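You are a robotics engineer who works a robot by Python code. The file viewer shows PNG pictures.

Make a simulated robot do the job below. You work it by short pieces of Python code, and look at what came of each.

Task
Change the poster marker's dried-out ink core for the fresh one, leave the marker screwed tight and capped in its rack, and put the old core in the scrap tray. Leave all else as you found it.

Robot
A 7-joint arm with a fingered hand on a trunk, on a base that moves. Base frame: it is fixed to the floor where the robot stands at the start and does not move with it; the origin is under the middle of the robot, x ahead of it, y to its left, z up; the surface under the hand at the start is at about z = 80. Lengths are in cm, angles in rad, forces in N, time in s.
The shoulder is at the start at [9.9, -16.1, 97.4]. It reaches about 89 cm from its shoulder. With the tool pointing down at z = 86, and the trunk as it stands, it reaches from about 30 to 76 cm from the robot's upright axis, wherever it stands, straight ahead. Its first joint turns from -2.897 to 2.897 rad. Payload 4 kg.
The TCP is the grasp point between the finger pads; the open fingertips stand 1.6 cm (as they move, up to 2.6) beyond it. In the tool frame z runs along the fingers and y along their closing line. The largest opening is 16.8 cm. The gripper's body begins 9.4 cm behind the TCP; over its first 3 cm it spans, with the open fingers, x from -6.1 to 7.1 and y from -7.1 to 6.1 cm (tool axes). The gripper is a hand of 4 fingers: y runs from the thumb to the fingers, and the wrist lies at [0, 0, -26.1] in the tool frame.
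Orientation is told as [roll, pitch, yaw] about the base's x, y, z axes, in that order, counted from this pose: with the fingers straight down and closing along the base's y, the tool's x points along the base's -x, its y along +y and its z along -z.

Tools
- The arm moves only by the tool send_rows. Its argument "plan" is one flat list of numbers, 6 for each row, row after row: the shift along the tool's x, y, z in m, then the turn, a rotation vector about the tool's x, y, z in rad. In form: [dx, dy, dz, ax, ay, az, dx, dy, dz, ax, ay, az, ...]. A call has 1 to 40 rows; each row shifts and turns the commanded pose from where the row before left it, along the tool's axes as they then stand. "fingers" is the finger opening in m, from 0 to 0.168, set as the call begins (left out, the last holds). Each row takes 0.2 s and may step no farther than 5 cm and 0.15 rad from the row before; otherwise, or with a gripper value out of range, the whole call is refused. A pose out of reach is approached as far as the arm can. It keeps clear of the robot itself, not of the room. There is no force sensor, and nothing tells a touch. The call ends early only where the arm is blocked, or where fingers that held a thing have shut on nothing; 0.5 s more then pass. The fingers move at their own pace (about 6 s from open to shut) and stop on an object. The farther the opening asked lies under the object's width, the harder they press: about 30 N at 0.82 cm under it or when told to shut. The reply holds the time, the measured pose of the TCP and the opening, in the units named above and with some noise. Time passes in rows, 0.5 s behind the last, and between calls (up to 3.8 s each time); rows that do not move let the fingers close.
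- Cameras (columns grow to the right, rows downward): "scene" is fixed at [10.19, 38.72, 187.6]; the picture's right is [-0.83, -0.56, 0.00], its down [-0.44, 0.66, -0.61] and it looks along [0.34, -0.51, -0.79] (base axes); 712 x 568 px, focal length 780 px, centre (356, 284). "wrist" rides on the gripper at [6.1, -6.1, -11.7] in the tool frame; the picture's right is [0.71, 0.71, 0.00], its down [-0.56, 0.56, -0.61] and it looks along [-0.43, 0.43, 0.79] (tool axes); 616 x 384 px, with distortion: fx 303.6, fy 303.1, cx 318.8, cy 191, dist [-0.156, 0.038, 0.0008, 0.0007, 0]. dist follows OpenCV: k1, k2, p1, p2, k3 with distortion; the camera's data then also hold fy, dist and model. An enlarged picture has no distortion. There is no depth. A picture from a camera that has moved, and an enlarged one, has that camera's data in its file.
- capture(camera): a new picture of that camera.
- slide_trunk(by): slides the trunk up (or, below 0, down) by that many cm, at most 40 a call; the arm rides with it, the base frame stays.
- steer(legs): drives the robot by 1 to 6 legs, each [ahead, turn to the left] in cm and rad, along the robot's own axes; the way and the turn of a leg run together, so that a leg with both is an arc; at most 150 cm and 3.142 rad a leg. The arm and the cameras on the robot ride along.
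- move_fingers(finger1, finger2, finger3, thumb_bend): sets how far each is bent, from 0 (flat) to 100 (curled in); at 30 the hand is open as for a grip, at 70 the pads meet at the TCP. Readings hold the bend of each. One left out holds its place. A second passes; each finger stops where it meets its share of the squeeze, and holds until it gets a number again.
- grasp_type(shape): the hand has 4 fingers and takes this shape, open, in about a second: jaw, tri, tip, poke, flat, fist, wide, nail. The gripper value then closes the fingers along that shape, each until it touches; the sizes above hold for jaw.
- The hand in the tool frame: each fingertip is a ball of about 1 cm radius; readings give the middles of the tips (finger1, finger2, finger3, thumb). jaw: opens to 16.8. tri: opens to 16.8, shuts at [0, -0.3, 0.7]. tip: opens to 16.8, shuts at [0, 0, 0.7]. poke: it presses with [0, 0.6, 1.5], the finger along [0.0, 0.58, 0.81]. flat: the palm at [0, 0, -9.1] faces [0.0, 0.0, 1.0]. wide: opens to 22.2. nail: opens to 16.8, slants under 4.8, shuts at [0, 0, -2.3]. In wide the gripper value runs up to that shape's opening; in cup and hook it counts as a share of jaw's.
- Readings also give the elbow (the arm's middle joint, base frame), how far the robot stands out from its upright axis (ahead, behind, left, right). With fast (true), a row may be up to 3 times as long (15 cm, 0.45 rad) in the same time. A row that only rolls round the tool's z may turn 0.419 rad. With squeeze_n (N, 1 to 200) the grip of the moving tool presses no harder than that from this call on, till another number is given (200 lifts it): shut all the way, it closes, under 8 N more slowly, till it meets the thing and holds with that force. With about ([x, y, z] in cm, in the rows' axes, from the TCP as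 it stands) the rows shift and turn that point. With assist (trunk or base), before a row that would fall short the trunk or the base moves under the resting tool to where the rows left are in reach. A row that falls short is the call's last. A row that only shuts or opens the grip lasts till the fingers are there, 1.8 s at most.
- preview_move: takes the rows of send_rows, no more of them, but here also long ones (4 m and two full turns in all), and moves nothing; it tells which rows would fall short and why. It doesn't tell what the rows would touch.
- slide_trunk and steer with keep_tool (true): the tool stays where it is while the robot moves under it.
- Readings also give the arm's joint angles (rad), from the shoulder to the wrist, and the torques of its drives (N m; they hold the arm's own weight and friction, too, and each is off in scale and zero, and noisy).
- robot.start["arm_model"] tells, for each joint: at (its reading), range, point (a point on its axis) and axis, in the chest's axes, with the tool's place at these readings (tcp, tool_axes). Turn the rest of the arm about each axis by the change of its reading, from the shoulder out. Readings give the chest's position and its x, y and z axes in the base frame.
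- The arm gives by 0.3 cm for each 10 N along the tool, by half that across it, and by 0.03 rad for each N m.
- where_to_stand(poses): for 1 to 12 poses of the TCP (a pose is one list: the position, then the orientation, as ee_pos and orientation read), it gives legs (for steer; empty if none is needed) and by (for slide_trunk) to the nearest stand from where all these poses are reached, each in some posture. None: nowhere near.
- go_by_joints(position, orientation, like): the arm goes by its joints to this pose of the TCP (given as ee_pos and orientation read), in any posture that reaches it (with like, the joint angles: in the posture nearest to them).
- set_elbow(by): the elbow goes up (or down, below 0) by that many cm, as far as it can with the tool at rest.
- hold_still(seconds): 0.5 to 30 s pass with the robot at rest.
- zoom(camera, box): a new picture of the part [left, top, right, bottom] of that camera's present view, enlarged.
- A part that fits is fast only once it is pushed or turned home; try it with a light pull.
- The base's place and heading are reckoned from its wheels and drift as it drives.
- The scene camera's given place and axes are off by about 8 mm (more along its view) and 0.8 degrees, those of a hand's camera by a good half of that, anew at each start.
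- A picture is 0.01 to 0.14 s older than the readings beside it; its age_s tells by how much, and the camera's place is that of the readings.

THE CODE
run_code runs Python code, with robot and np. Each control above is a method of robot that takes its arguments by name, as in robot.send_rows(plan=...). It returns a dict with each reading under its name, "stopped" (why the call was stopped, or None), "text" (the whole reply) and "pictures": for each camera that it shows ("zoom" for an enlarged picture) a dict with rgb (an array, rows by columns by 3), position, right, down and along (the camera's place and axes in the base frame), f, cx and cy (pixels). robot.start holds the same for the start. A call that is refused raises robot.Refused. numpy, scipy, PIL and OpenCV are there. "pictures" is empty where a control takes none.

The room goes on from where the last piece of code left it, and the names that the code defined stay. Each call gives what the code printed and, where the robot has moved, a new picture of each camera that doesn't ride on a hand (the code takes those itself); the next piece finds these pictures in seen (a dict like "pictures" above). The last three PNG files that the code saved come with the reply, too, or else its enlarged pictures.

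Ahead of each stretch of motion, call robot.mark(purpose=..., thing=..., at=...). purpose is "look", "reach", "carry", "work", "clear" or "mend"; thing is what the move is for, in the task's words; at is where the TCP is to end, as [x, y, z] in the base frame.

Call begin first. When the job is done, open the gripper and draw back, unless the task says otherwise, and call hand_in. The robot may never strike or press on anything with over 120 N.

Request:
begin()

```text
The code runs in /workdir/runs/start0.
t: 0.0
ee_pos: [29.84, -34.75, 109.4]
orientation: [-0.001, -0.001, 0.0]
gripper_width: 16.79
shape: jaw
bend: [30.0, 30.0, 30.0, 30.0]
fingertips: [[9.28, 0.0, 0.68], [0.03, 9.29, 0.62], [-9.3, 0.03, 0.74], [0.03, -9.35, 0.74]]
joint angles: [1.332, -0.424, -0.15, 1.721, -0.604, 1.571, -1.874]
joint torques: [0.02, -0.25, -5.86, -6.12, 0.1, -0.02, 0.03]
elbow: [9.56, -15.73, 131.84]
trunk travel left (down, up): [-53.8, 5.2]
robot x, y, heading: [0.21, 0.23, 0.003]
stands out: [40.4, 25.5, 26.7, 45.3]
chest position: [-0.06, -0.03, 105.4]
chest axes: [[1.0, 0.0, 0.0], [0.0, 1.0, 0.0001], [0.0, -0.0001, 1.0]]
at 0 s; pictures: scene
```

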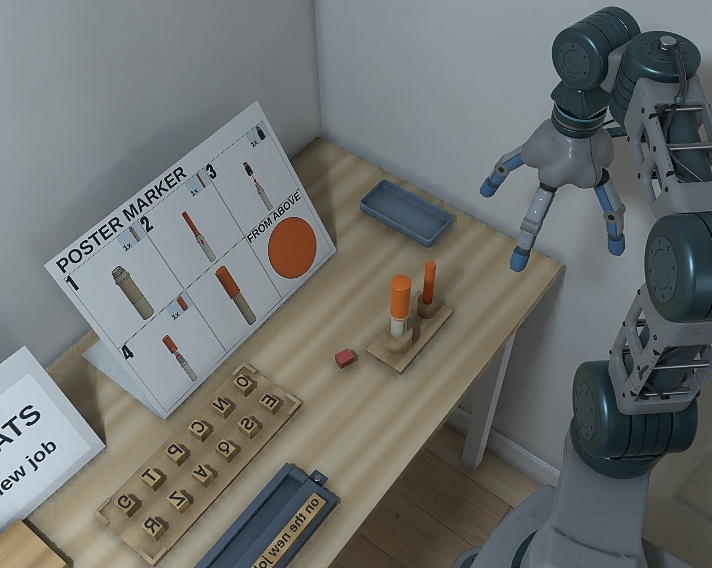

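```python
from PIL import Image
print(robot.start.keys())
print(robot.start['arm_model'])
def save(p,name):
    Image.fromarray(np.asarray(p['rgb']).astype(np.uint8)).save(name)
def z(cam,box,name):
    r=robot.zoom(camera=cam,box=box)
    p=r['pictures']['zoom']; save(p,name); print(name,p['rgb'].shape,{k:v for k,v in p.items() if k!='rgb'})
    return p
z1=z('scene',[40,90,350,420],'z1.png')
z2=z('scene',[340,245,470,385],'z2.png')
z3=z('scene',[340,160,480,270],'z3.png')
```

```text
dict_keys(['stopped', 'text', 't', 'ee_pos', 'orientation', 'gripper_width', 'shape', 'bend', 'fingertips', 'joint angles', 'joint torques', 'elbow', 'trunk travel left (down, up)', 'robot x, y, heading', 'stands out', 'chest position', 'chest axes', 'pictures', 'arm_model'])
{'at': [1.33169, -0.42464, -0.14975, 1.72055, -0.60371, 1.5708, -1.87431], 'range': [[-2.86234, 2.86234], [-2.35619, 2.35619], [-1.46608, 2.05949], [0.03491, 2.56563], [-1.46608, 1.46608], [-2.00713, 2.00713], [-3.00197, 3.00197]], 'point': [[6.0, 0.01, -15.97], [9.93, -16.12, -7.97], [9.93, -16.12, 0.01], [9.71, -15.84, 26.48], [22.74, -32.5, 30.07], [29.89, -34.74, 30.07], [29.89, -34.74, 23.07]], 'axis': [[0.0, -0.0001, -1.0], [0.0, -0.0001, -1.0], [0.7878, 0.616, -0.0001], [0.7878, 0.616, -0.0001], [0.0, -0.0001, -1.0], [0.2989, 0.9543, -0.0001], [0.0, -0.0001, -1.0]], 'slides': [False, False, False, False, False, False, False], 'tcp': [29.89, -34.74, 3.99], 'tool_axes': [[-1.0, 0.0, 0.0], [0.0, 1.0, -0.0001], [0.0, -0.0001, -1.0]]}
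z1.png (568, 712, 3) {'position': array([ 10.19,  38.72, 187.6 ]), 'right': array([-0.8319, -0.555 ,  0.    ]), 'down': array([-0.4381,  0.6567, -0.6139]), 'along': array([ 0.3407, -0.5107, -0.7894]), 'f': 1343.0, 'cx': 612.8, 'cy': 333.9, 'age_s': 0.035}
z2.png (568, 712, 3) {'position': array([ 10.19,  38.72, 187.6 ]), 'right': array([-0.8319, -0.555 ,  0.    ]), 'down': array([-0.4381,  0.6567, -0.6139]), 'along': array([ 0.3407, -0.5107, -0.7894]), 'f': 3165.7, 'cx': 157.2, 'cy': 158.2, 'age_s': 0.035}
z3.png (568, 712, 3) {'position': array([ 10.19,  38.72, 187.6 ]), 'right': array([-0.8319, -0.555 ,  0.    ]), 'down': array([-0.4381,  0.6567, -0.6139]), 'along': array([ 0.3407, -0.5107, -0.7894]), 'f': 3968.3, 'cx': 81.4, 'cy': 634.9, 'age_s': 0.035}
at 0 s; pictures: z1.png, z2.png, z3.png
```

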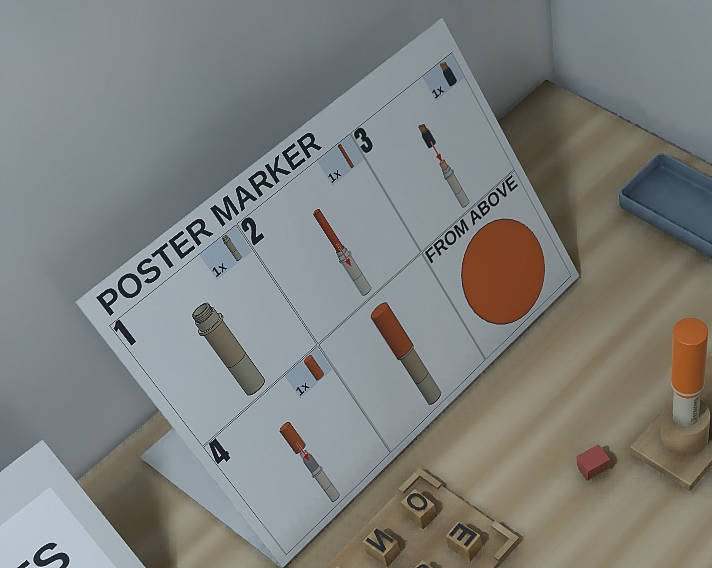

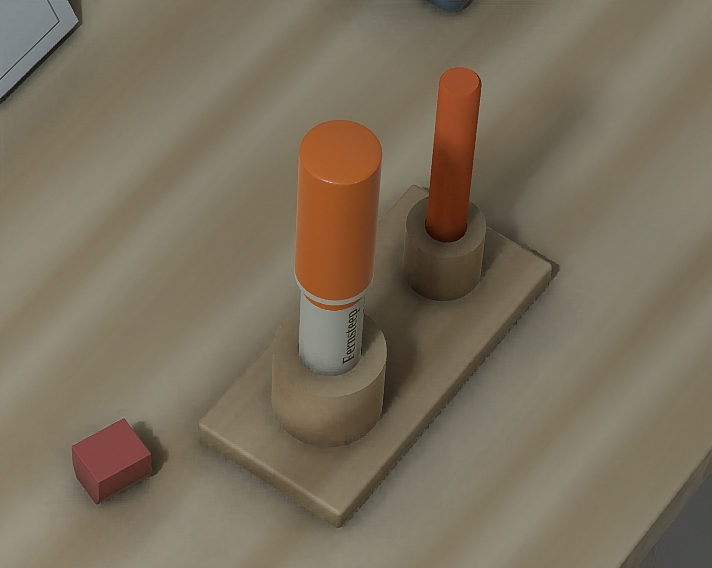

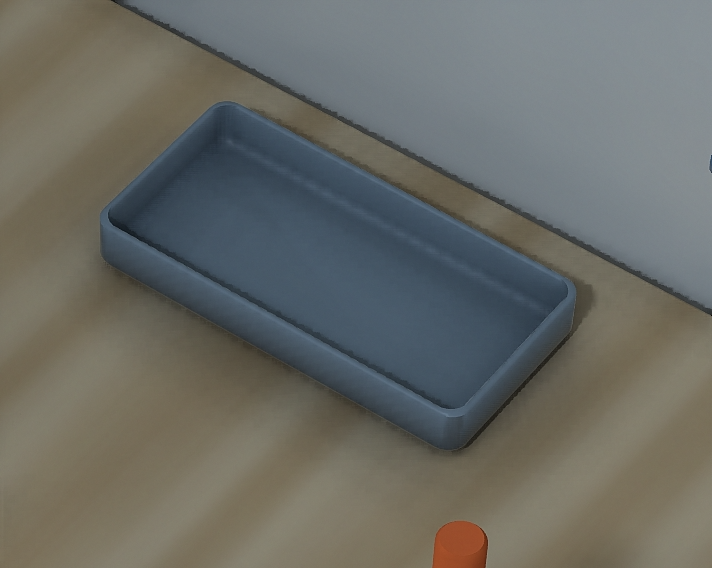

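```python
a=z('scene',[90,215,200,325],'z1.png')
a=z('scene',[155,165,255,270],'z2.png')
a=z('scene',[210,115,310,215],'z3.png')
```

```text
z1.png (568, 712, 3) {'position': array([ 10.19,  38.72, 187.6 ]), 'right': array([-0.8319, -0.555 ,  0.    ]), 'down': array([-0.4381,  0.6567, -0.6139]), 'along': array([ 0.3407, -0.5107, -0.7894]), 'f': 4029.1, 'cx': 1445.5, 'cy': 356.3, 'age_s': 0.035}
z2.png (568, 712, 3) {'position': array([ 10.19,  38.72, 187.6 ]), 'right': array([-0.8319, -0.555 ,  0.    ]), 'down': array([-0.4381,  0.6567, -0.6139]), 'along': array([ 0.3407, -0.5107, -0.7894]), 'f': 4221.0, 'cx': 1172.8, 'cy': 643.7, 'age_s': 0.035}
z3.png (568, 712, 3) {'position': array([ 10.19,  38.72, 187.6 ]), 'right': array([-0.8319, -0.555 ,  0.    ]), 'down': array([-0.4381,  0.6567, -0.6139]), 'along': array([ 0.3407, -0.5107, -0.7894]), 'f': 4432.0, 'cx': 901.3, 'cy': 959.9, 'age_s': 0.035}
at 0 s; pictures: z1.png, z2.png, z3.png
```

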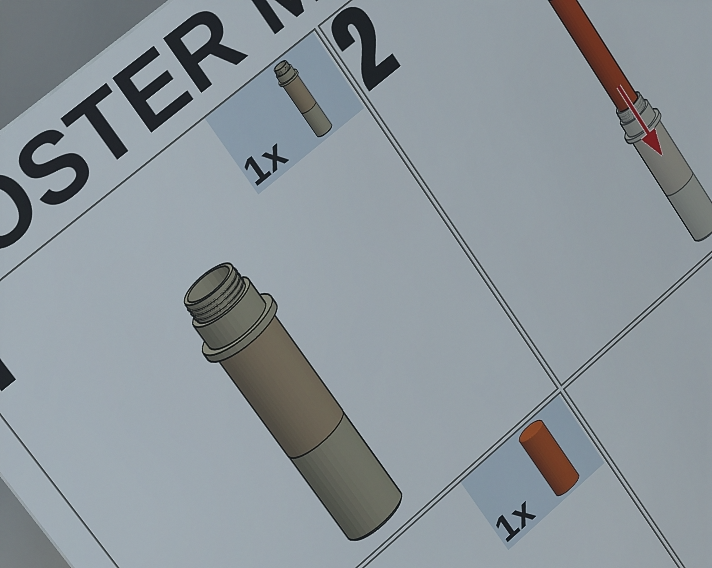

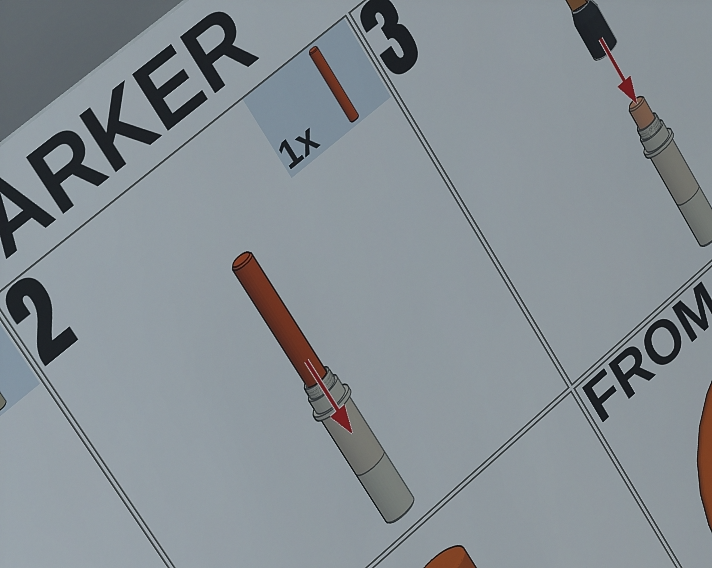

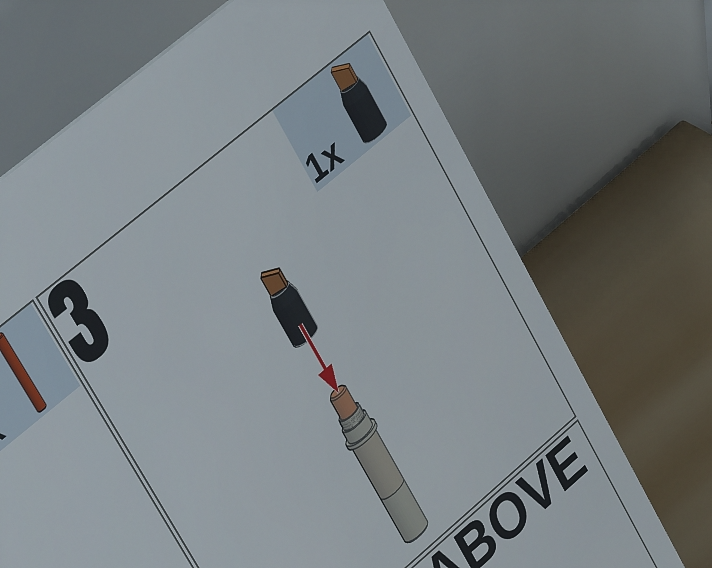

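```python
a=z('scene',[130,285,230,390],'z1.png')
a=z('scene',[190,245,290,340],'z2.png')
r=robot.capture(camera='wrist'); w0=r['pictures']['wrist']; save(w0,'z3.png'); print({k:v for k,v in w0.items() if k!='rgb'})
```

```text
z1.png (568, 712, 3) {'position': array([ 10.19,  38.72, 187.6 ]), 'right': array([-0.8319, -0.555 ,  0.    ]), 'down': array([-0.4381,  0.6567, -0.6139]), 'along': array([ 0.3407, -0.5107, -0.7894]), 'f': 4221.0, 'cx': 1308.1, 'cy': -5.4, 'age_s': 0.035}
z2.png (568, 712, 3) {'position': array([ 10.19,  38.72, 187.6 ]), 'right': array([-0.8319, -0.555 ,  0.    ]), 'down': array([-0.4381,  0.6567, -0.6139]), 'along': array([ 0.3407, -0.5107, -0.7894]), 'f': 4665.3, 'cx': 1049.6, 'cy': 233.2, 'age_s': 0.035}
{'position': array([ 23.85, -40.95, 121.01]), 'right': array([-0.7074,  0.7068,  0.0023]), 'down': array([0.559 , 0.5575, 0.6137]), 'along': array([ 0.4325,  0.4355, -0.7896]), 'f': 303.6, 'cx': 318.8, 'cy': 191.0, 'fy': 303.1, 'dist': array([-0.156 ,  0.038 ,  0.0008,  0.0007,  0.    ]), 'model': 'radial', 'age_s': 0.042}
at 0 s; pictures: z1.png, z2.png, z3.png
```

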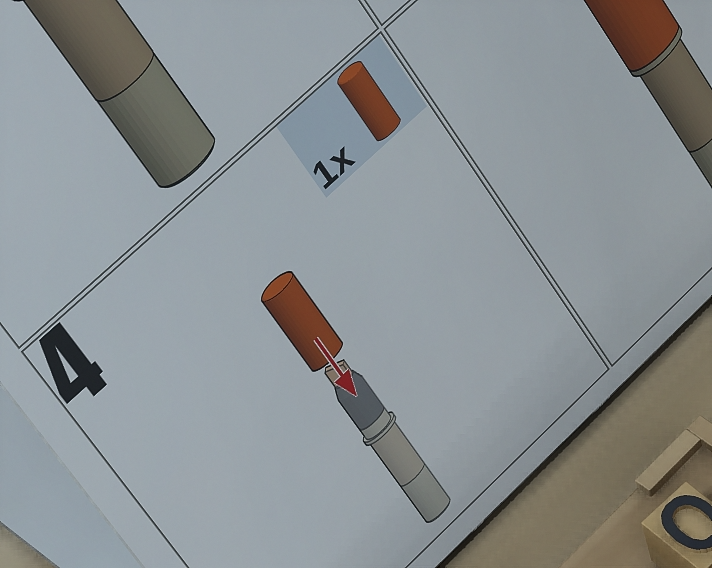

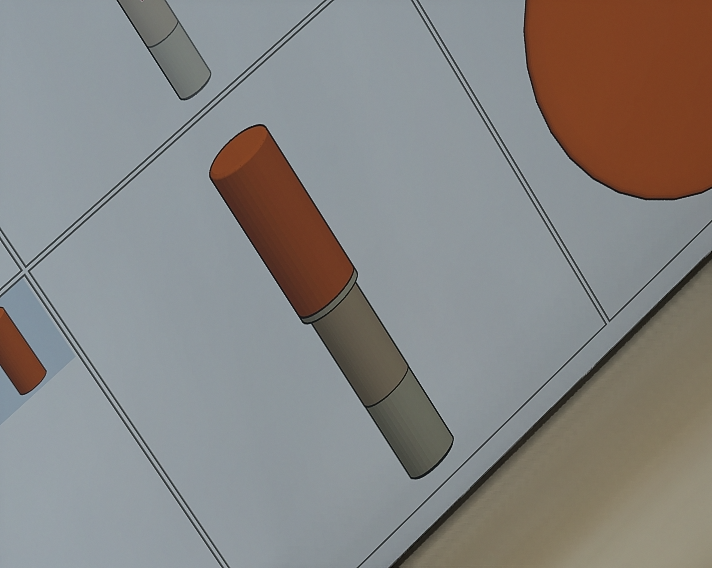

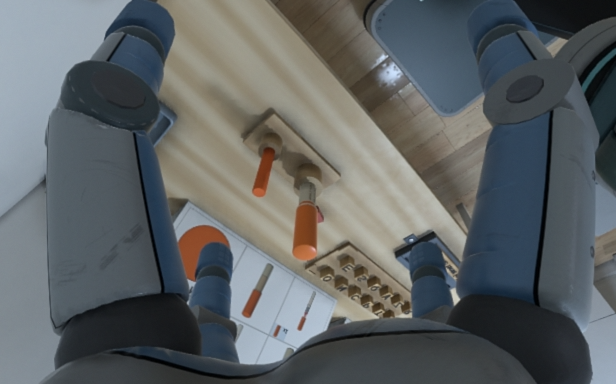

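```python
wz=z('wrist',[215,100,375,270],'z1.png')
sz1=z('scene',[365,265,435,375],'z2.png')
sz2=z('scene',[375,305,425,360],'z3.png')
```

```text
z1.png (385, 616, 3) {'position': array([ 23.85, -40.95, 121.01]), 'right': array([-0.7074,  0.7068,  0.0023]), 'down': array([0.559 , 0.5575, 0.6137]), 'along': array([ 0.4325,  0.4355, -0.7896]), 'f': 664.6, 'cx': 362.8, 'cy': 206.5, 'age_s': 0.042}
z2.png (568, 712, 3) {'position': array([ 10.19,  38.72, 187.6 ]), 'right': array([-0.8319, -0.555 ,  0.    ]), 'down': array([-0.4381,  0.6567, -0.6139]), 'along': array([ 0.3407, -0.5107, -0.7894]), 'f': 4029.1, 'cx': 128.8, 'cy': 98.1, 'age_s': 0.035}
z3.png (568, 712, 3) {'position': array([ 10.19,  38.72, 187.6 ]), 'right': array([-0.8319, -0.555 ,  0.    ]), 'down': array([-0.4381,  0.6567, -0.6139]), 'along': array([ 0.3407, -0.5107, -0.7894]), 'f': 8058.2, 'cx': -98.4, 'cy': -216.9, 'age_s': 0.035}
at 0 s; pictures: z1.png, z2.png, z3.png
```

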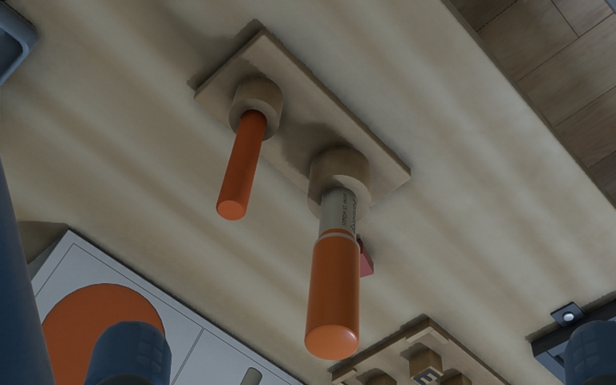

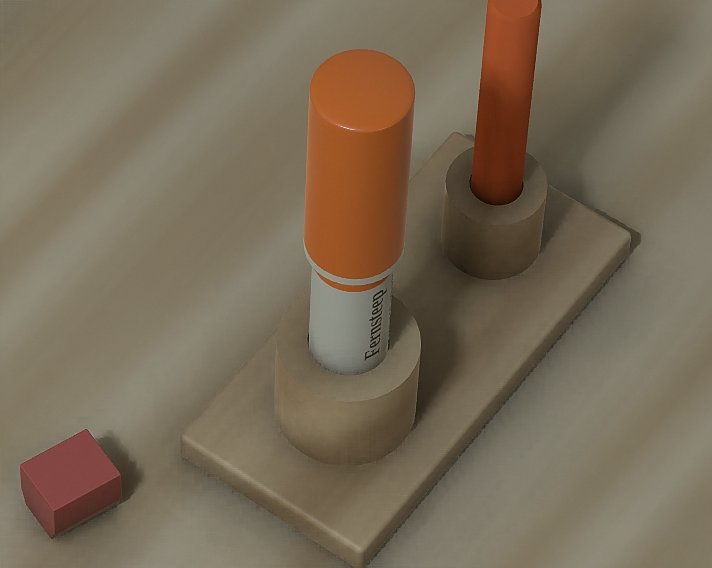

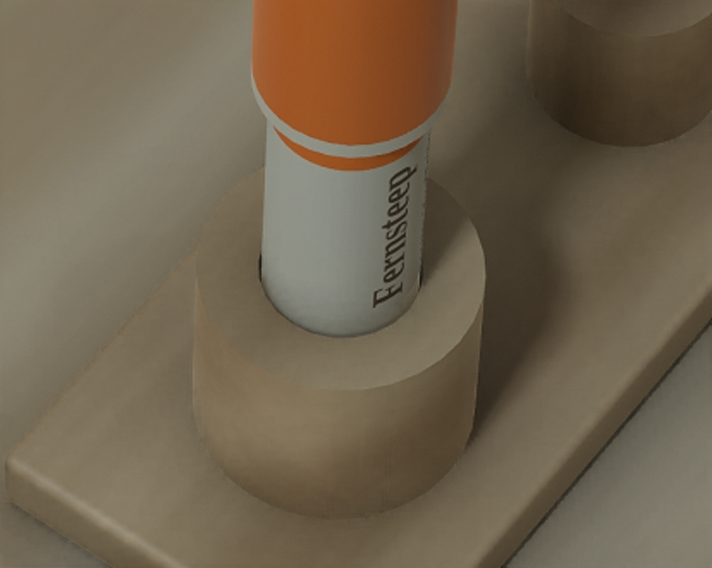

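```python
import cv2
np.set_printoptions(precision=3,suppress=True,linewidth=160)
def ray(p,u,v):
    if 'dist' in p and p.get('dist') is not None:
        K=np.array([[p['f'],0,p['cx']],[0,p['fy'],p['cy']],[0,0,1]])
        x,y=cv2.undistortPoints(np.array([[[u,v]]],float),K,np.array(p['dist']))[0,0]
    else:
        x=(u-p['cx'])/p['f']; y=(v-p['cy'])/p['f']
    d=np.array(p['along'])+x*np.array(p['right'])+y*np.array(p['down'])
    return np.array(p['position'],float),d/np.linalg.norm(d)
def tri(*rays):
    A=np.zeros((3,3));b=np.zeros(3)
    for o,d in rays:
        M=np.eye(3)-np.outer(d,d);A+=M;b+=M@o
    X=np.linalg.solve(A,b)
    return X,[np.linalg.norm((np.eye(3)-np.outer(d,d))@(X-o)) for o,d in rays]
def onz(p,u,v,zz):
    o,d=ray(p,u,v);return o+d*(zz-o[2])/d[2]
def proj(p,X):
    X=np.atleast_2d(X)-np.array(p['position'])
    c=np.stack([X@p['right'],X@p['down'],X@p['along']],1)
    if p.get('dist') is not None:
        K=np.array([[p['f'],0,p['cx']],[0,p['fy'],p['cy']],[0,0,1]])
        return cv2.projectPoints(c,np.zeros(3),np.zeros(3),K,np.array(p['dist']))[0][:,0]
    return np.stack([p['cx']+p['f']*c[:,0]/c[:,2],p['cy']+p['f']*c[:,1]/c[:,2]],1)
print('cap',tri(ray(sz1,362,89),ray(wz,332,342)))
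print('core',tri(ray(z2,460,81),ray(wz,231.5,209.5)))
print('c1',tri(ray(sz1,359,553),ray(wz,410,176)))
print('c2',tri(ray(sz1,633,235),ray(wz,263,29)))
print('c3',tri(ray(sz1,456,131),ray(wz,194,96)))
print('sheet corner',tri(ray(z1,580,277),ray(wz,70,229)))
s0=robot.start['pictures']['scene']
for n,(u,v) in dict(tabc=(565,265),tabfar=(318,136),tabedge=(335,560),red=(345,360),sheetL=(165,418),sheetR=(337,251)).items(): print(n,onz(s0,u,v,80))
for (u,v) in [(225,100),(100,215),(455,415),(578,287)]: print('tray',onz(z3,u,v,82))
for (u,v) in [(182,455),(360,570),(631,252)]: print('plate',onz(sz1,u,v,80))
```

```text
cap (array([ 43.651, -23.171,  98.112]), [np.float64(0.1252709818360613), np.float64(0.1252709818360564)])
core (array([ 42.94 , -30.95 ,  94.654]), [np.float64(0.12800695252243494), np.float64(0.12800695252244437)])
c1 (array([ 40.519, -18.993,  81.957]), [np.float64(0.33743757405061), np.float64(0.33743757405060626)])
c2 (array([ 39.212, -33.665,  82.623]), [np.float64(0.2906420889924208), np.float64(0.2906420889924332)])
c3 (array([ 45.889, -33.942,  82.847]), [np.float64(0.15156373043525176), np.float64(0.151563730435257)])
sheet corner (array([ 62.549, -33.751,  82.098]), [np.float64(0.09975566694482506), np.float64(0.09975566694484873)])
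tabc [ 28.05 -55.11  80.  ]
tabfar [ 84.428 -58.53   80.   ]
tabedge [32.439 10.554 80.   ]
red [ 49.439 -16.894  80.   ]
sheetL [66.597  7.206 80.   ]
sheetR [ 63.675 -35.268  80.   ]
tray [ 65.429 -53.827  82.   ]
tray [ 66.042 -46.232  82.   ]
tray [ 50.264 -45.066  82.   ]
tray [ 49.669 -52.832  82.   ]
plate [ 47.287 -19.922  80.   ]
plate [ 40.379 -19.45   80.   ]
plate [ 39.349 -34.72   80.   ]
at 0 s; pictures: none, as the robot has not moved
```

```python
xs=np.arange(90,20,-0.1); ys=np.arange(20,-65,-0.1)
XX,YY=np.meshgrid(xs,ys,indexing='ij')
uv=proj(s0,np.stack([XX.ravel(),YY.ravel(),np.full(XX.size,80.)],1)).astype(np.float32)
im=cv2.remap(np.asarray(s0['rgb']).astype(np.uint8),uv[:,0].reshape(XX.shape),uv[:,1].reshape(XX.shape),cv2.INTER_LINEAR)
for x in range(30,90,10):
    cv2.line(im,(0,int((90-x)*10)),(849,int((90-x)*10)),(255,255,0),1);cv2.putText(im,str(x),(2,int((90-x)*10)-2),0,0.5,(255,255,0))
for y in range(-60,20,10):
    cv2.line(im,(int((20-y)*10),0),(int((20-y)*10),699),(255,255,0),1);cv2.putText(im,str(y),(int((20-y)*10)+2,12),0,0.5,(255,255,0))
Image.fromarray(im).save('z1.png')
hz=z('scene',[465,100,645,285],'z2.png')
wz2=z('wrist',[270,190,345,270],'z3.png')
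```

```text
z2.png (568, 712, 3) {'position': array([ 10.19,  38.72, 187.6 ]), 'right': array([-0.832, -0.555,  0.   ]), 'down': array([-0.438,  0.657, -0.614]), 'along': array([ 0.341, -0.511, -0.789]), 'f': 2395.7, 'cx': -255.0, 'cy': 564.9, 'age_s': 0.035}
z3.png (385, 616, 3) {'position': array([ 23.85, -40.95, 121.01]), 'right': array([-0.707,  0.707,  0.002]), 'down': array([0.559, 0.557, 0.614]), 'along': array([ 0.432,  0.435, -0.79 ]), 'f': 1437.9, 'cx': 362.4, 'cy': 4.6, 'age_s': 0.042}
at 0 s; pictures: z1.png, z2.png, z3.png
```

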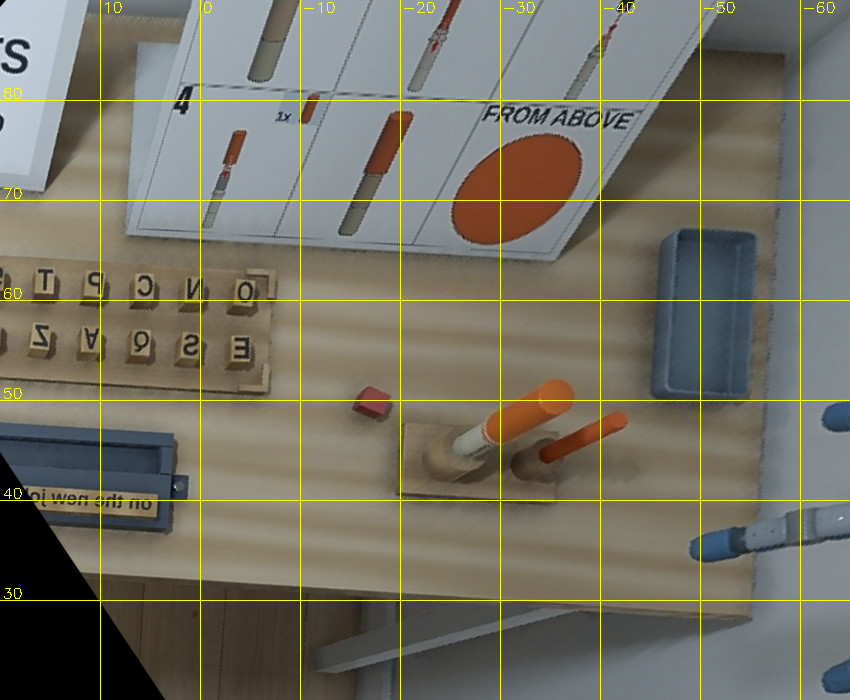

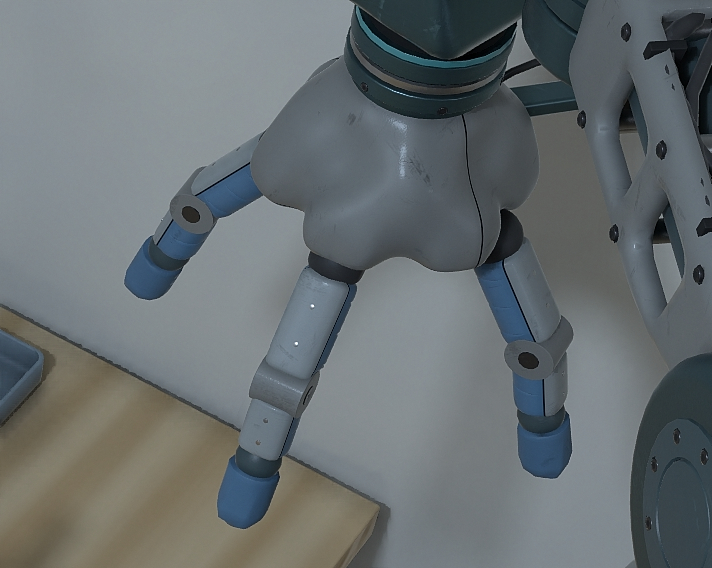

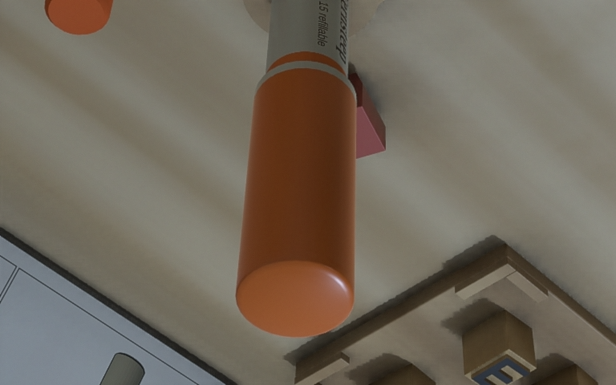

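```python
from scipy.spatial.transform import Rotation as Rot
R0=np.diag([-1.,1,-1])
def Rof(o): return Rot.from_euler('xyz',o).as_matrix()@R0
def tipsW(r): return np.array(r['ee_pos'])+np.array(r['fingertips'])@Rof(r['orientation']).T
T=tipsW(robot.start); print(T); print(proj(hz,T)); print(proj(w0,T))
im=np.asarray(hz['rgb']).astype(np.uint8).copy()
for t,(u,v) in zip(T,proj(hz,T)):
    d=(t-hz['position'])@hz['along']; cv2.circle(im,(int(round(u)),int(round(v))),int(hz['f']/d),(255,255,0),1)
Image.fromarray(im).save('z1.png')
im=cv2.resize(np.asarray(w0['rgb']).astype(np.uint8),None,fx=2,fy=2)
for t,(u,v) in zip(T,proj(w0,T)):
    d=(t-w0['position'])@w0['along']; cv2.circle(im,(int(round(2*u)),int(round(2*v))),int(2*w0['f']/d),(255,255,0),1)
Image.fromarray(im).save('z2.png')
# sizes
def dia(p,X,w): return w*((np.array(X)-p['position'])@p['along'])/p['f']
print('cap dia',dia(sz1,[43.6,-23.2,97.5],106), 'barrel',dia(sz1,[43.6,-23.2,87],81),'core',dia(z2,[43,-31,94],42))
```

```text
[[ 20.561 -34.751 108.711]
 [ 29.811 -25.461 108.771]
 [ 39.141 -34.721 108.669]
 [ 29.811 -44.101 108.669]]
[[490.37  463.78 ]
 [199.637 509.539]
 [109.245 292.816]
 [383.119 252.144]]
[[487.539  41.727]
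 [423.237 260.33 ]
 [218.871 259.929]
 [155.106  39.574]]
cap dia 3.0026082067955624 barrel 2.461079807152962 core 1.6009833092207095
at 0 s; pictures: z1.png, z2.png
```

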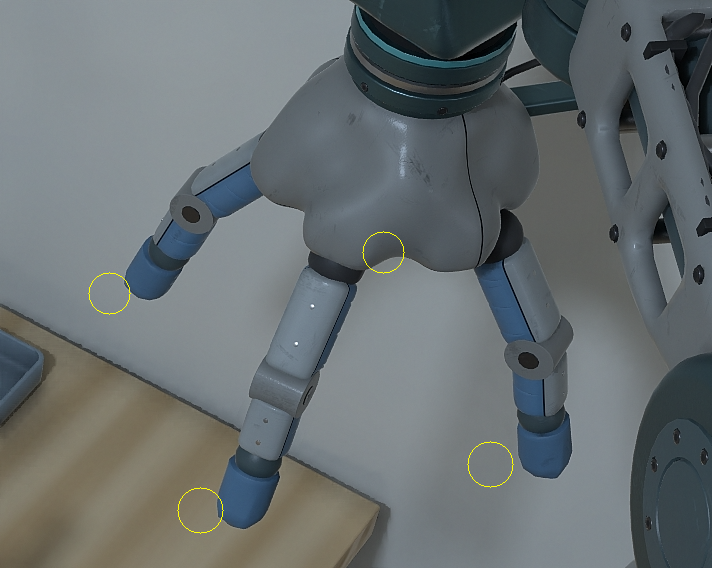

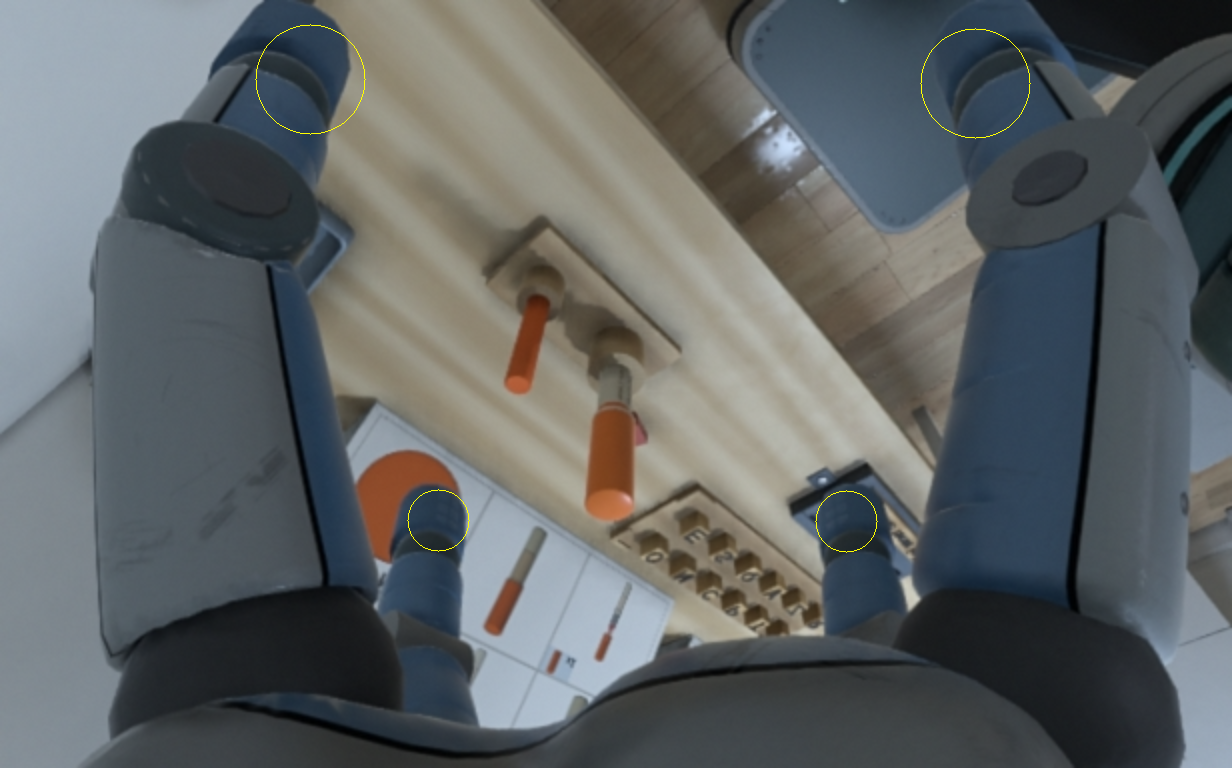

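```python
def fixs(p,a=47/2395.7,b=-9/2395.7):
    q=dict(p); q['cx']=p['cx']+a*p['f']*0.94; q['cy']=p['cy']+b*p['f']; return q
print('cap',tri(ray(fixs(sz1),362,89),ray(wz,332,342)))
print('core',tri(ray(fixs(z2),460,81),ray(wz,231.5,209.5)))
print('c1',tri(ray(fixs(sz1),359,553),ray(wz,410,176)))
print('c2',tri(ray(fixs(sz1),633,235),ray(wz,263,29)))
print('c3',tri(ray(fixs(sz1),456,131),ray(wz,194,96)))
print('sheet corner',tri(ray(fixs(z1),580,277),ray(wz,70,229)))

# commanded pose book-keeping
cmdP=np.array(robot.start['ee_pos'],float); cmdR=Rof([0,0,0]); last=robot.start
def rows_from(poses,P=None,R=None):
    P=cmdP.copy() if P is None else P; R=cmdR.copy() if R is None else R
    out=[]
    for p,r in poses:
        out+=list(R.T@(np.array(p)-P)/100)+list(Rot.from_matrix(R.T@r).as_rotvec())
        P=np.array(p,float);R=r
    return [float(v) for v in out]
def show(r):
    print({k:r.get(k) for k in ['stopped','t','ee_pos','orientation','gripper_width','bend','fingertips','joint angles','joint torques','trunk travel left (down, up)']})
def line(p1,o1,n,p0=None,o0=None):
    p0=cmdP if p0 is None else np.array(p0,float); o0=cmdO if o0 is None else np.array(o0,float)
    return [(p0+(np.array(p1)-p0)*t,o0+(np.array(o1)-o0)*t) for t in np.linspace(0,1,n+1)[1:]]
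cmdO=np.zeros(3)
log=[]
def go(path,quiet=False,**kw):
    global cmdP,cmdR,cmdO,last
    r=robot.send_rows(plan=rows_from([(p,Rof(o)) for p,o in path]),**kw)
    cmdP=np.array(path[-1][0],float);cmdO=np.array(path[-1][1],float);cmdR=Rof(cmdO);last=r
    log.append((cmdP.copy(),cmdO.copy(),{k:v for k,v in r.items() if k!='pictures'}))
    if r['stopped']: print('STOPPED',r['text'])
    elif not quiet: print('cmd',cmdP,cmdO); show(r)
    return r
def prev(path):
    print(robot.preview_move(plan=rows_from([(p,Rof(o)) for p,o in path]))['text'])
prev(line([44,-22,104],[0,0,-1.5],12))
```

```text
cap (array([ 45.209, -22.159,  96.865]), [np.float64(0.24997443963703855), np.float64(0.24997443963703114)])
core (array([ 44.746, -30.294,  92.835]), [np.float64(0.2748630381890362), np.float64(0.27486303818903224)])
c1 (array([ 41.963, -17.988,  80.248]), [np.float64(0.3091453326958692), np.float64(0.3091453326958901)])
c2 (array([ 40.938, -33.239,  80.136]), [np.float64(0.37399546344552376), np.float64(0.373995463445512)])
c3 (array([ 47.986, -33.541,  80.241]), [np.float64(0.36502876800064477), np.float64(0.36502876800061873)])
sheet corner (array([ 65.38 , -33.331,  79.527]), [np.float64(0.31666877882256017), np.float64(0.31666877882256345)])
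every row is in reach
fingertips at the last pose, as now bent (base frame): [[43.4, -12.7, 103.3], [53.3, -21.3, 103.3], [44.7, -31.3, 103.3], [34.8, -22.7, 103.3]]
at 0 s; pictures: scene
```

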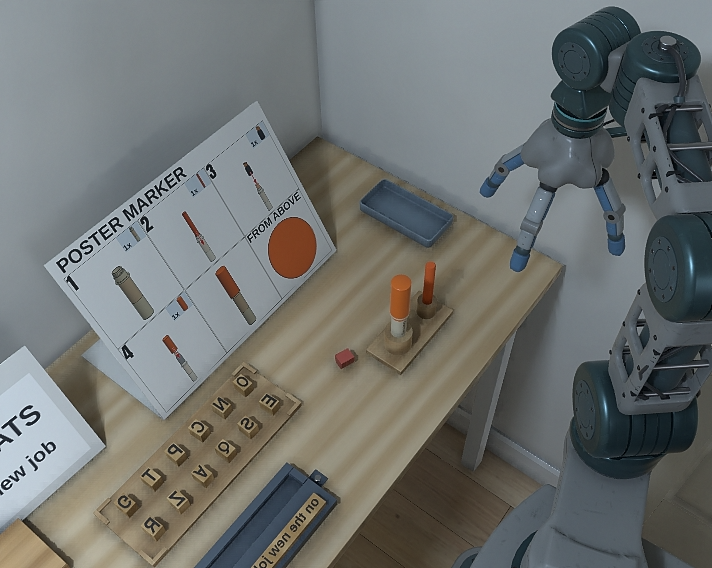

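```python
robot.mark(purpose='reach',thing="marker's cap",at=[45.2,-22.2,94.5])
r=go(line([45.2,-22.2,102],[0,0,-1.83],14),fingers=0.065)
def cap(name=None,cam='wrist'):
    r=robot.capture(camera=cam); p=r['pictures'][cam]; p['read']={k:v for k,v in r.items() if k!='pictures'}
    if name: Image.fromarray(cv2.resize(np.asarray(p['rgb']).astype(np.uint8),None,fx=2,fy=2,interpolation=cv2.INTER_CUBIC)).save(name)
    return p
w1=cap('z1.png')
w1z=z('wrist',[230,10,410,170],'z2.png')
s1z=z('scene',[345,195,475,365],'z3.png')
```

```text
cmd [ 45.2 -22.2 102. ] [ 0.    0.   -1.83]
{'stopped': None, 't': 3.3, 'ee_pos': [45.45, -22.14, 101.93], 'orientation': [-0.003, -0.003, -1.835], 'gripper_width': 6.51, 'bend': [55.0, 55.0, 55.0, 55.0], 'fingertips': [[4.22, -0.04, 0.68], [-0.02, 4.12, 0.71], [-4.14, 0.05, 0.76], [0.06, -4.15, 0.71]], 'joint angles': [0.468, 0.059, -0.131, 1.958, 0.019, 1.318, -0.281], 'joint torques': [0.05, 0.0, -6.56, -6.04, 0.12, -0.04, 0.04], 'trunk travel left (down, up)': [-53.8, 5.2]}
z2.png (385, 616, 3) {'position': array([ 41.15, -14.73, 113.6 ]), 'right': array([ 0.868,  0.497, -0.006]), 'down': array([ 0.396, -0.684,  0.613]), 'along': array([ 0.3  , -0.534, -0.79 ]), 'f': 670.7, 'cx': 305.3, 'cy': 431.5, 'age_s': 0.044}
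z3.png (568, 712, 3) {'position': array([ 10.19,  38.72, 187.6 ]), 'right': array([-0.832, -0.555,  0.   ]), 'down': array([-0.438,  0.657, -0.614]), 'along': array([ 0.341, -0.511, -0.789]), 'f': 2607.1, 'cx': 175.6, 'cy': 297.4, 'age_s': 0.037}
at 3 s; pictures: scene, z1.png, z2.png, z3.png
```

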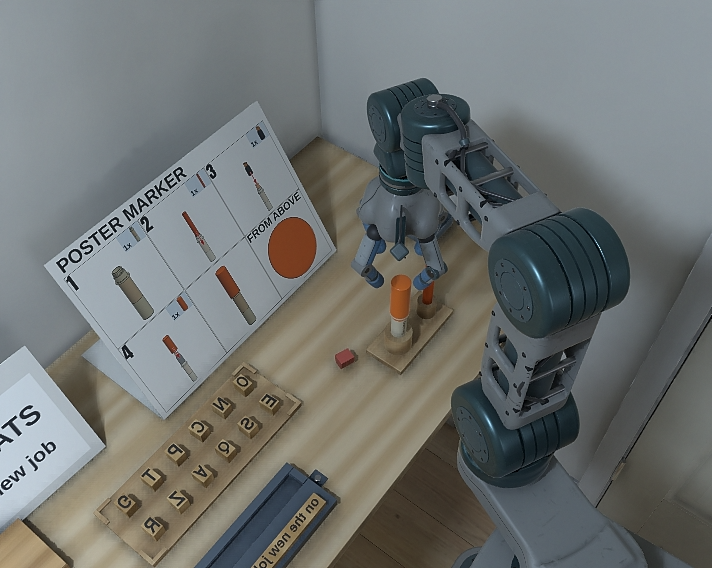

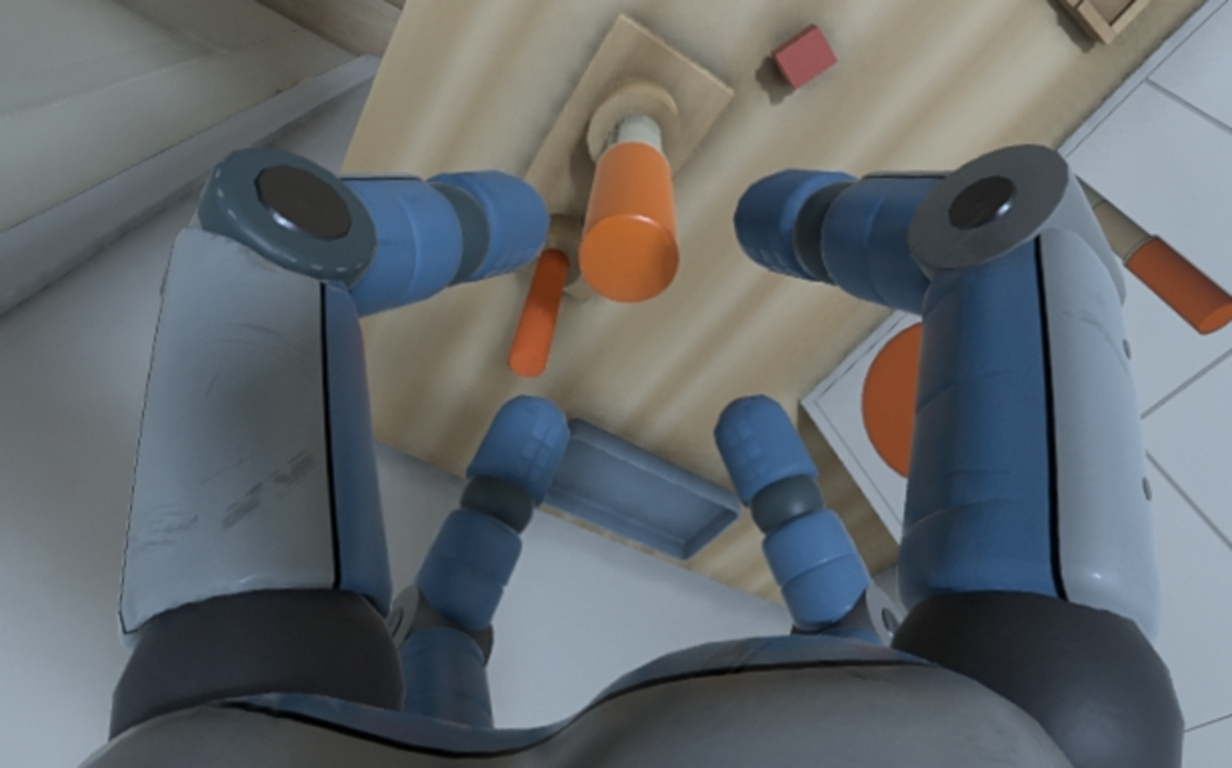

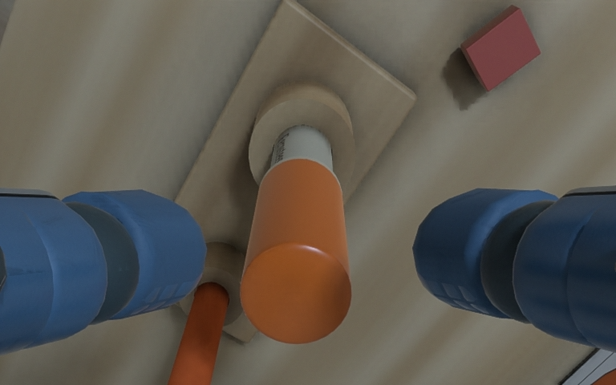

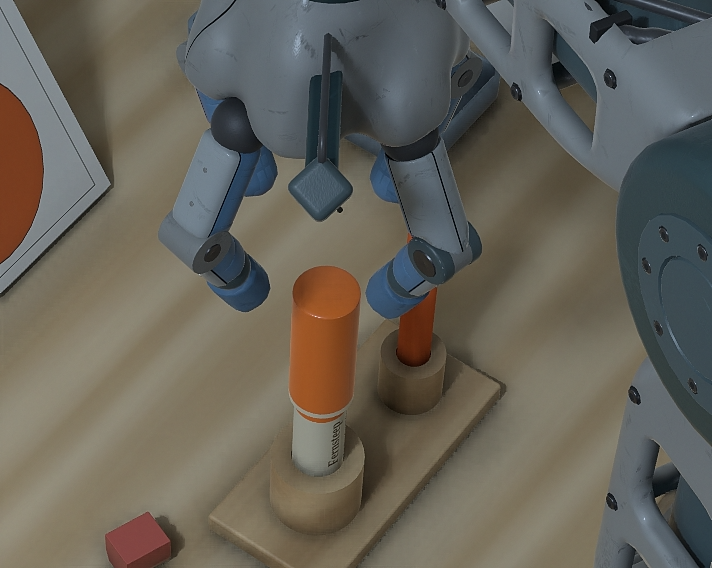

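```python
def avg(n=8):
    rs=[robot.capture(camera='wrist') for i in range(n)]
    o={k:np.mean([r[k] for r in rs],0) for k in ['ee_pos','orientation','fingertips','joint angles','joint torques','gripper_width','bend']}
    o['sd']={k:np.std([r[k] for r in rs],0) for k in ['ee_pos','orientation','joint torques','joint angles']}
    o['t']=rs[-1]['t']
    o['campos']=np.mean([r['pictures']['wrist']['position'] for r in rs],0); o['campos_sd']=np.std([r['pictures']['wrist']['position'] for r in rs],0)
    return o
print(w1['read'])
try:
    a1=avg(); print(a1)
except Exception as e: print(e)
print(tri(ray(wz,332,342),ray(w1z,296,294)))
print(tri(ray(wz,231.5,209.5),ray(w1,264,180)))
```

```text
{'stopped': None, 'text': 'taken', 'taken': ''}
'ee_pos'
(array([ 44.971, -22.106,  96.761]), [np.float64(0.012463261680830428), np.float64(0.012463261680823963)])
(array([ 44.494, -30.205,  92.681]), [np.float64(0.03485494599361072), np.float64(0.034854945993596675)])
at 3 s; pictures: none, as the robot has not moved
```

```python
print([robot.capture(camera='wrist')['pictures']['wrist']['position'] for i in range(3)])
from scipy.optimize import least_squares
def corr(p,c):
    q={k:v for k,v in p.items()}
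    A=np.stack([p['right'],p['down'],p['along']],1)
    q['position']=np.array(p['position'])+A@c[:3]
    B=A@Rot.from_rotvec(c[3:]).as_matrix()
    q['right'],q['down'],q['along']=B[:,0],B[:,1],B[:,2]
    return q
def isscene(p): return abs(p['position'][2]-187.6)<3
obs={'captop':[(sz1,362,89),(wz,332,342),(w1z,296,294)],
 'coretop':[(z2,460,81),(wz,231.5,209.5),(w1,264,180)],
 'c1':[(sz1,359,553),(wz,410,176),(w1,311.5,8)],
 'c0':[(sz1,182,437),(w1z,416,98)],
 'c2':[(sz1,633,235),(wz,263,29)],
 'c3':[(sz1,456,131),(wz,194,96),(w1z,243,343)],
 'sheet':[(z1,580,277),(wz,70,229),(w1,401,200.5)],
 'tabc':[(s0,565,265),(w1,190,29)],
 'red1':[(sz1,21,464),(w1z,541,52)],'red2':[(sz1,87,430),(w1z,488,91)],'red3':[(sz1,121,475),(w1z,461,45)],'red4':[(sz1,54,510),(w1z,517,9)],
}
known=[] # (pic,u,v,X,sigma_cm)
T0=tipsW(robot.start)
known+=[(hz,543,455,T0[0],0.2),(hz,243,504,T0[1],0.2),(hz,148,279,T0[2],0.2)]
def BA(extra=None):
    names=list(obs)
    X0=np.concatenate([tri(*[ray(p,u,v) for p,u,v in obs[n]])[0] for n in names])
    def res(x):
        cs,cw=x[:6],x[6:12];X=x[12:].reshape(-1,3);o=[]
        o+=list(cs/[.8,.8,1.2,.014,.014,.014])+list(cw/[.4,.4,.5,.008,.008,.008])
        for n,P in zip(names,X):
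            for p,u,v in obs[n]:
                q=corr(p,cs if isscene(p) else cw); d=(P-q['position'])@q['along']
                o+=list((proj(q,P)[0]-[u,v])*d/p['f']/np.hypot(0.06,1.2*d/p['f']))
        for p,u,v,P,s in known:
            q=corr(p,cs if isscene(p) else cw); d=(P-q['position'])@q['along']
            o+=list((proj(q,P)[0]-[u,v])*d/p['f']/s)
        if extra: o+=list(extra(dict(zip(names,X))))
        return np.array(o)
    s=least_squares(res,np.r_[np.zeros(12),X0],loss='soft_l1')
    print('cost',s.cost,'cs',s.x[:6],'cw',s.x[6:12])
    sd=np.sqrt(np.diag(np.linalg.inv(s.jac.T@s.jac))); print('sd',sd[:15])
    D=dict(zip(names,s.x[12:].reshape(-1,3)))
    for n in D: print(n,D[n])
    return s.x[:6],s.x[6:12],D
cs,cw,D=BA()
def C(p): return corr(p,cs if isscene(p) else cw)
def overlay(p,circles=(),balls=(),name='z1.png',k=2):
    im=cv2.resize(np.asarray(p['rgb']).astype(np.uint8),None,fx=k,fy=k,interpolation=cv2.INTER_CUBIC); q=C(p)
    th=np.linspace(0,2*np.pi,41)
    for c in circles:
        x,y,zz,rr=c[:4]
        uv=proj(q,np.stack([x+rr*np.cos(th),y+rr*np.sin(th),zz+0*th],1))*k
        for u,v in uv: cv2.circle(im,(int(round(u)),int(round(v))),1,(0,255,0),-1)
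    for t in balls:
        d=(t-q['position'])@q['along'];u,v=proj(q,t)[0]*k
        cv2.circle(im,(int(round(u)),int(round(v))),int(k*q['f']/d),(255,255,0),1)
    Image.fromarray(im).save(name)
mx,my,mz=D['captop']
cir=[(mx,my,mz,1.5),(mx,my,mz-7.5,1.5),(mx,my,83.3,2.25),(mx,my,80.2,2.25)]
overlay(w1z,cir,tipsW(last),'z1.png'); overlay(s1z,cir,tipsW(last),'z2.png'); overlay(w1,cir,tipsW(last),'z3.png')
```

```text
[array([ 41.15, -14.73, 113.6 ]), array([ 41.15, -14.73, 113.6 ]), array([ 41.15, -14.73, 113.6 ])]
cost 124.34279810618976 cs [-0.809  0.047  1.529 -0.003 -0.007 -0.001] cw [-0.146  0.409  0.15  -0.    -0.    -0.004]
sd [0.713 0.568 0.978 0.005 0.006 0.006 0.177 0.22  0.338 0.005 0.005 0.006 0.104 0.139 0.313]
captop [ 44.934 -22.28   97.398]
coretop [ 44.462 -30.242  93.474]
c1 [ 41.76  -18.201  81.013]
c0 [ 48.424 -18.505  81.355]
c2 [ 40.717 -33.186  81.032]
c3 [ 47.514 -33.447  81.303]
sheet [ 64.443 -33.166  80.755]
tabc [ 40.263 -16.257 110.451]
red1 [ 51.614 -14.421  82.352]
red2 [ 50.72  -16.66   82.157]
red3 [ 48.768 -15.825  82.322]
red4 [ 49.879 -13.742  82.129]
at 3 s; pictures: z1.png, z2.png, z3.png
```

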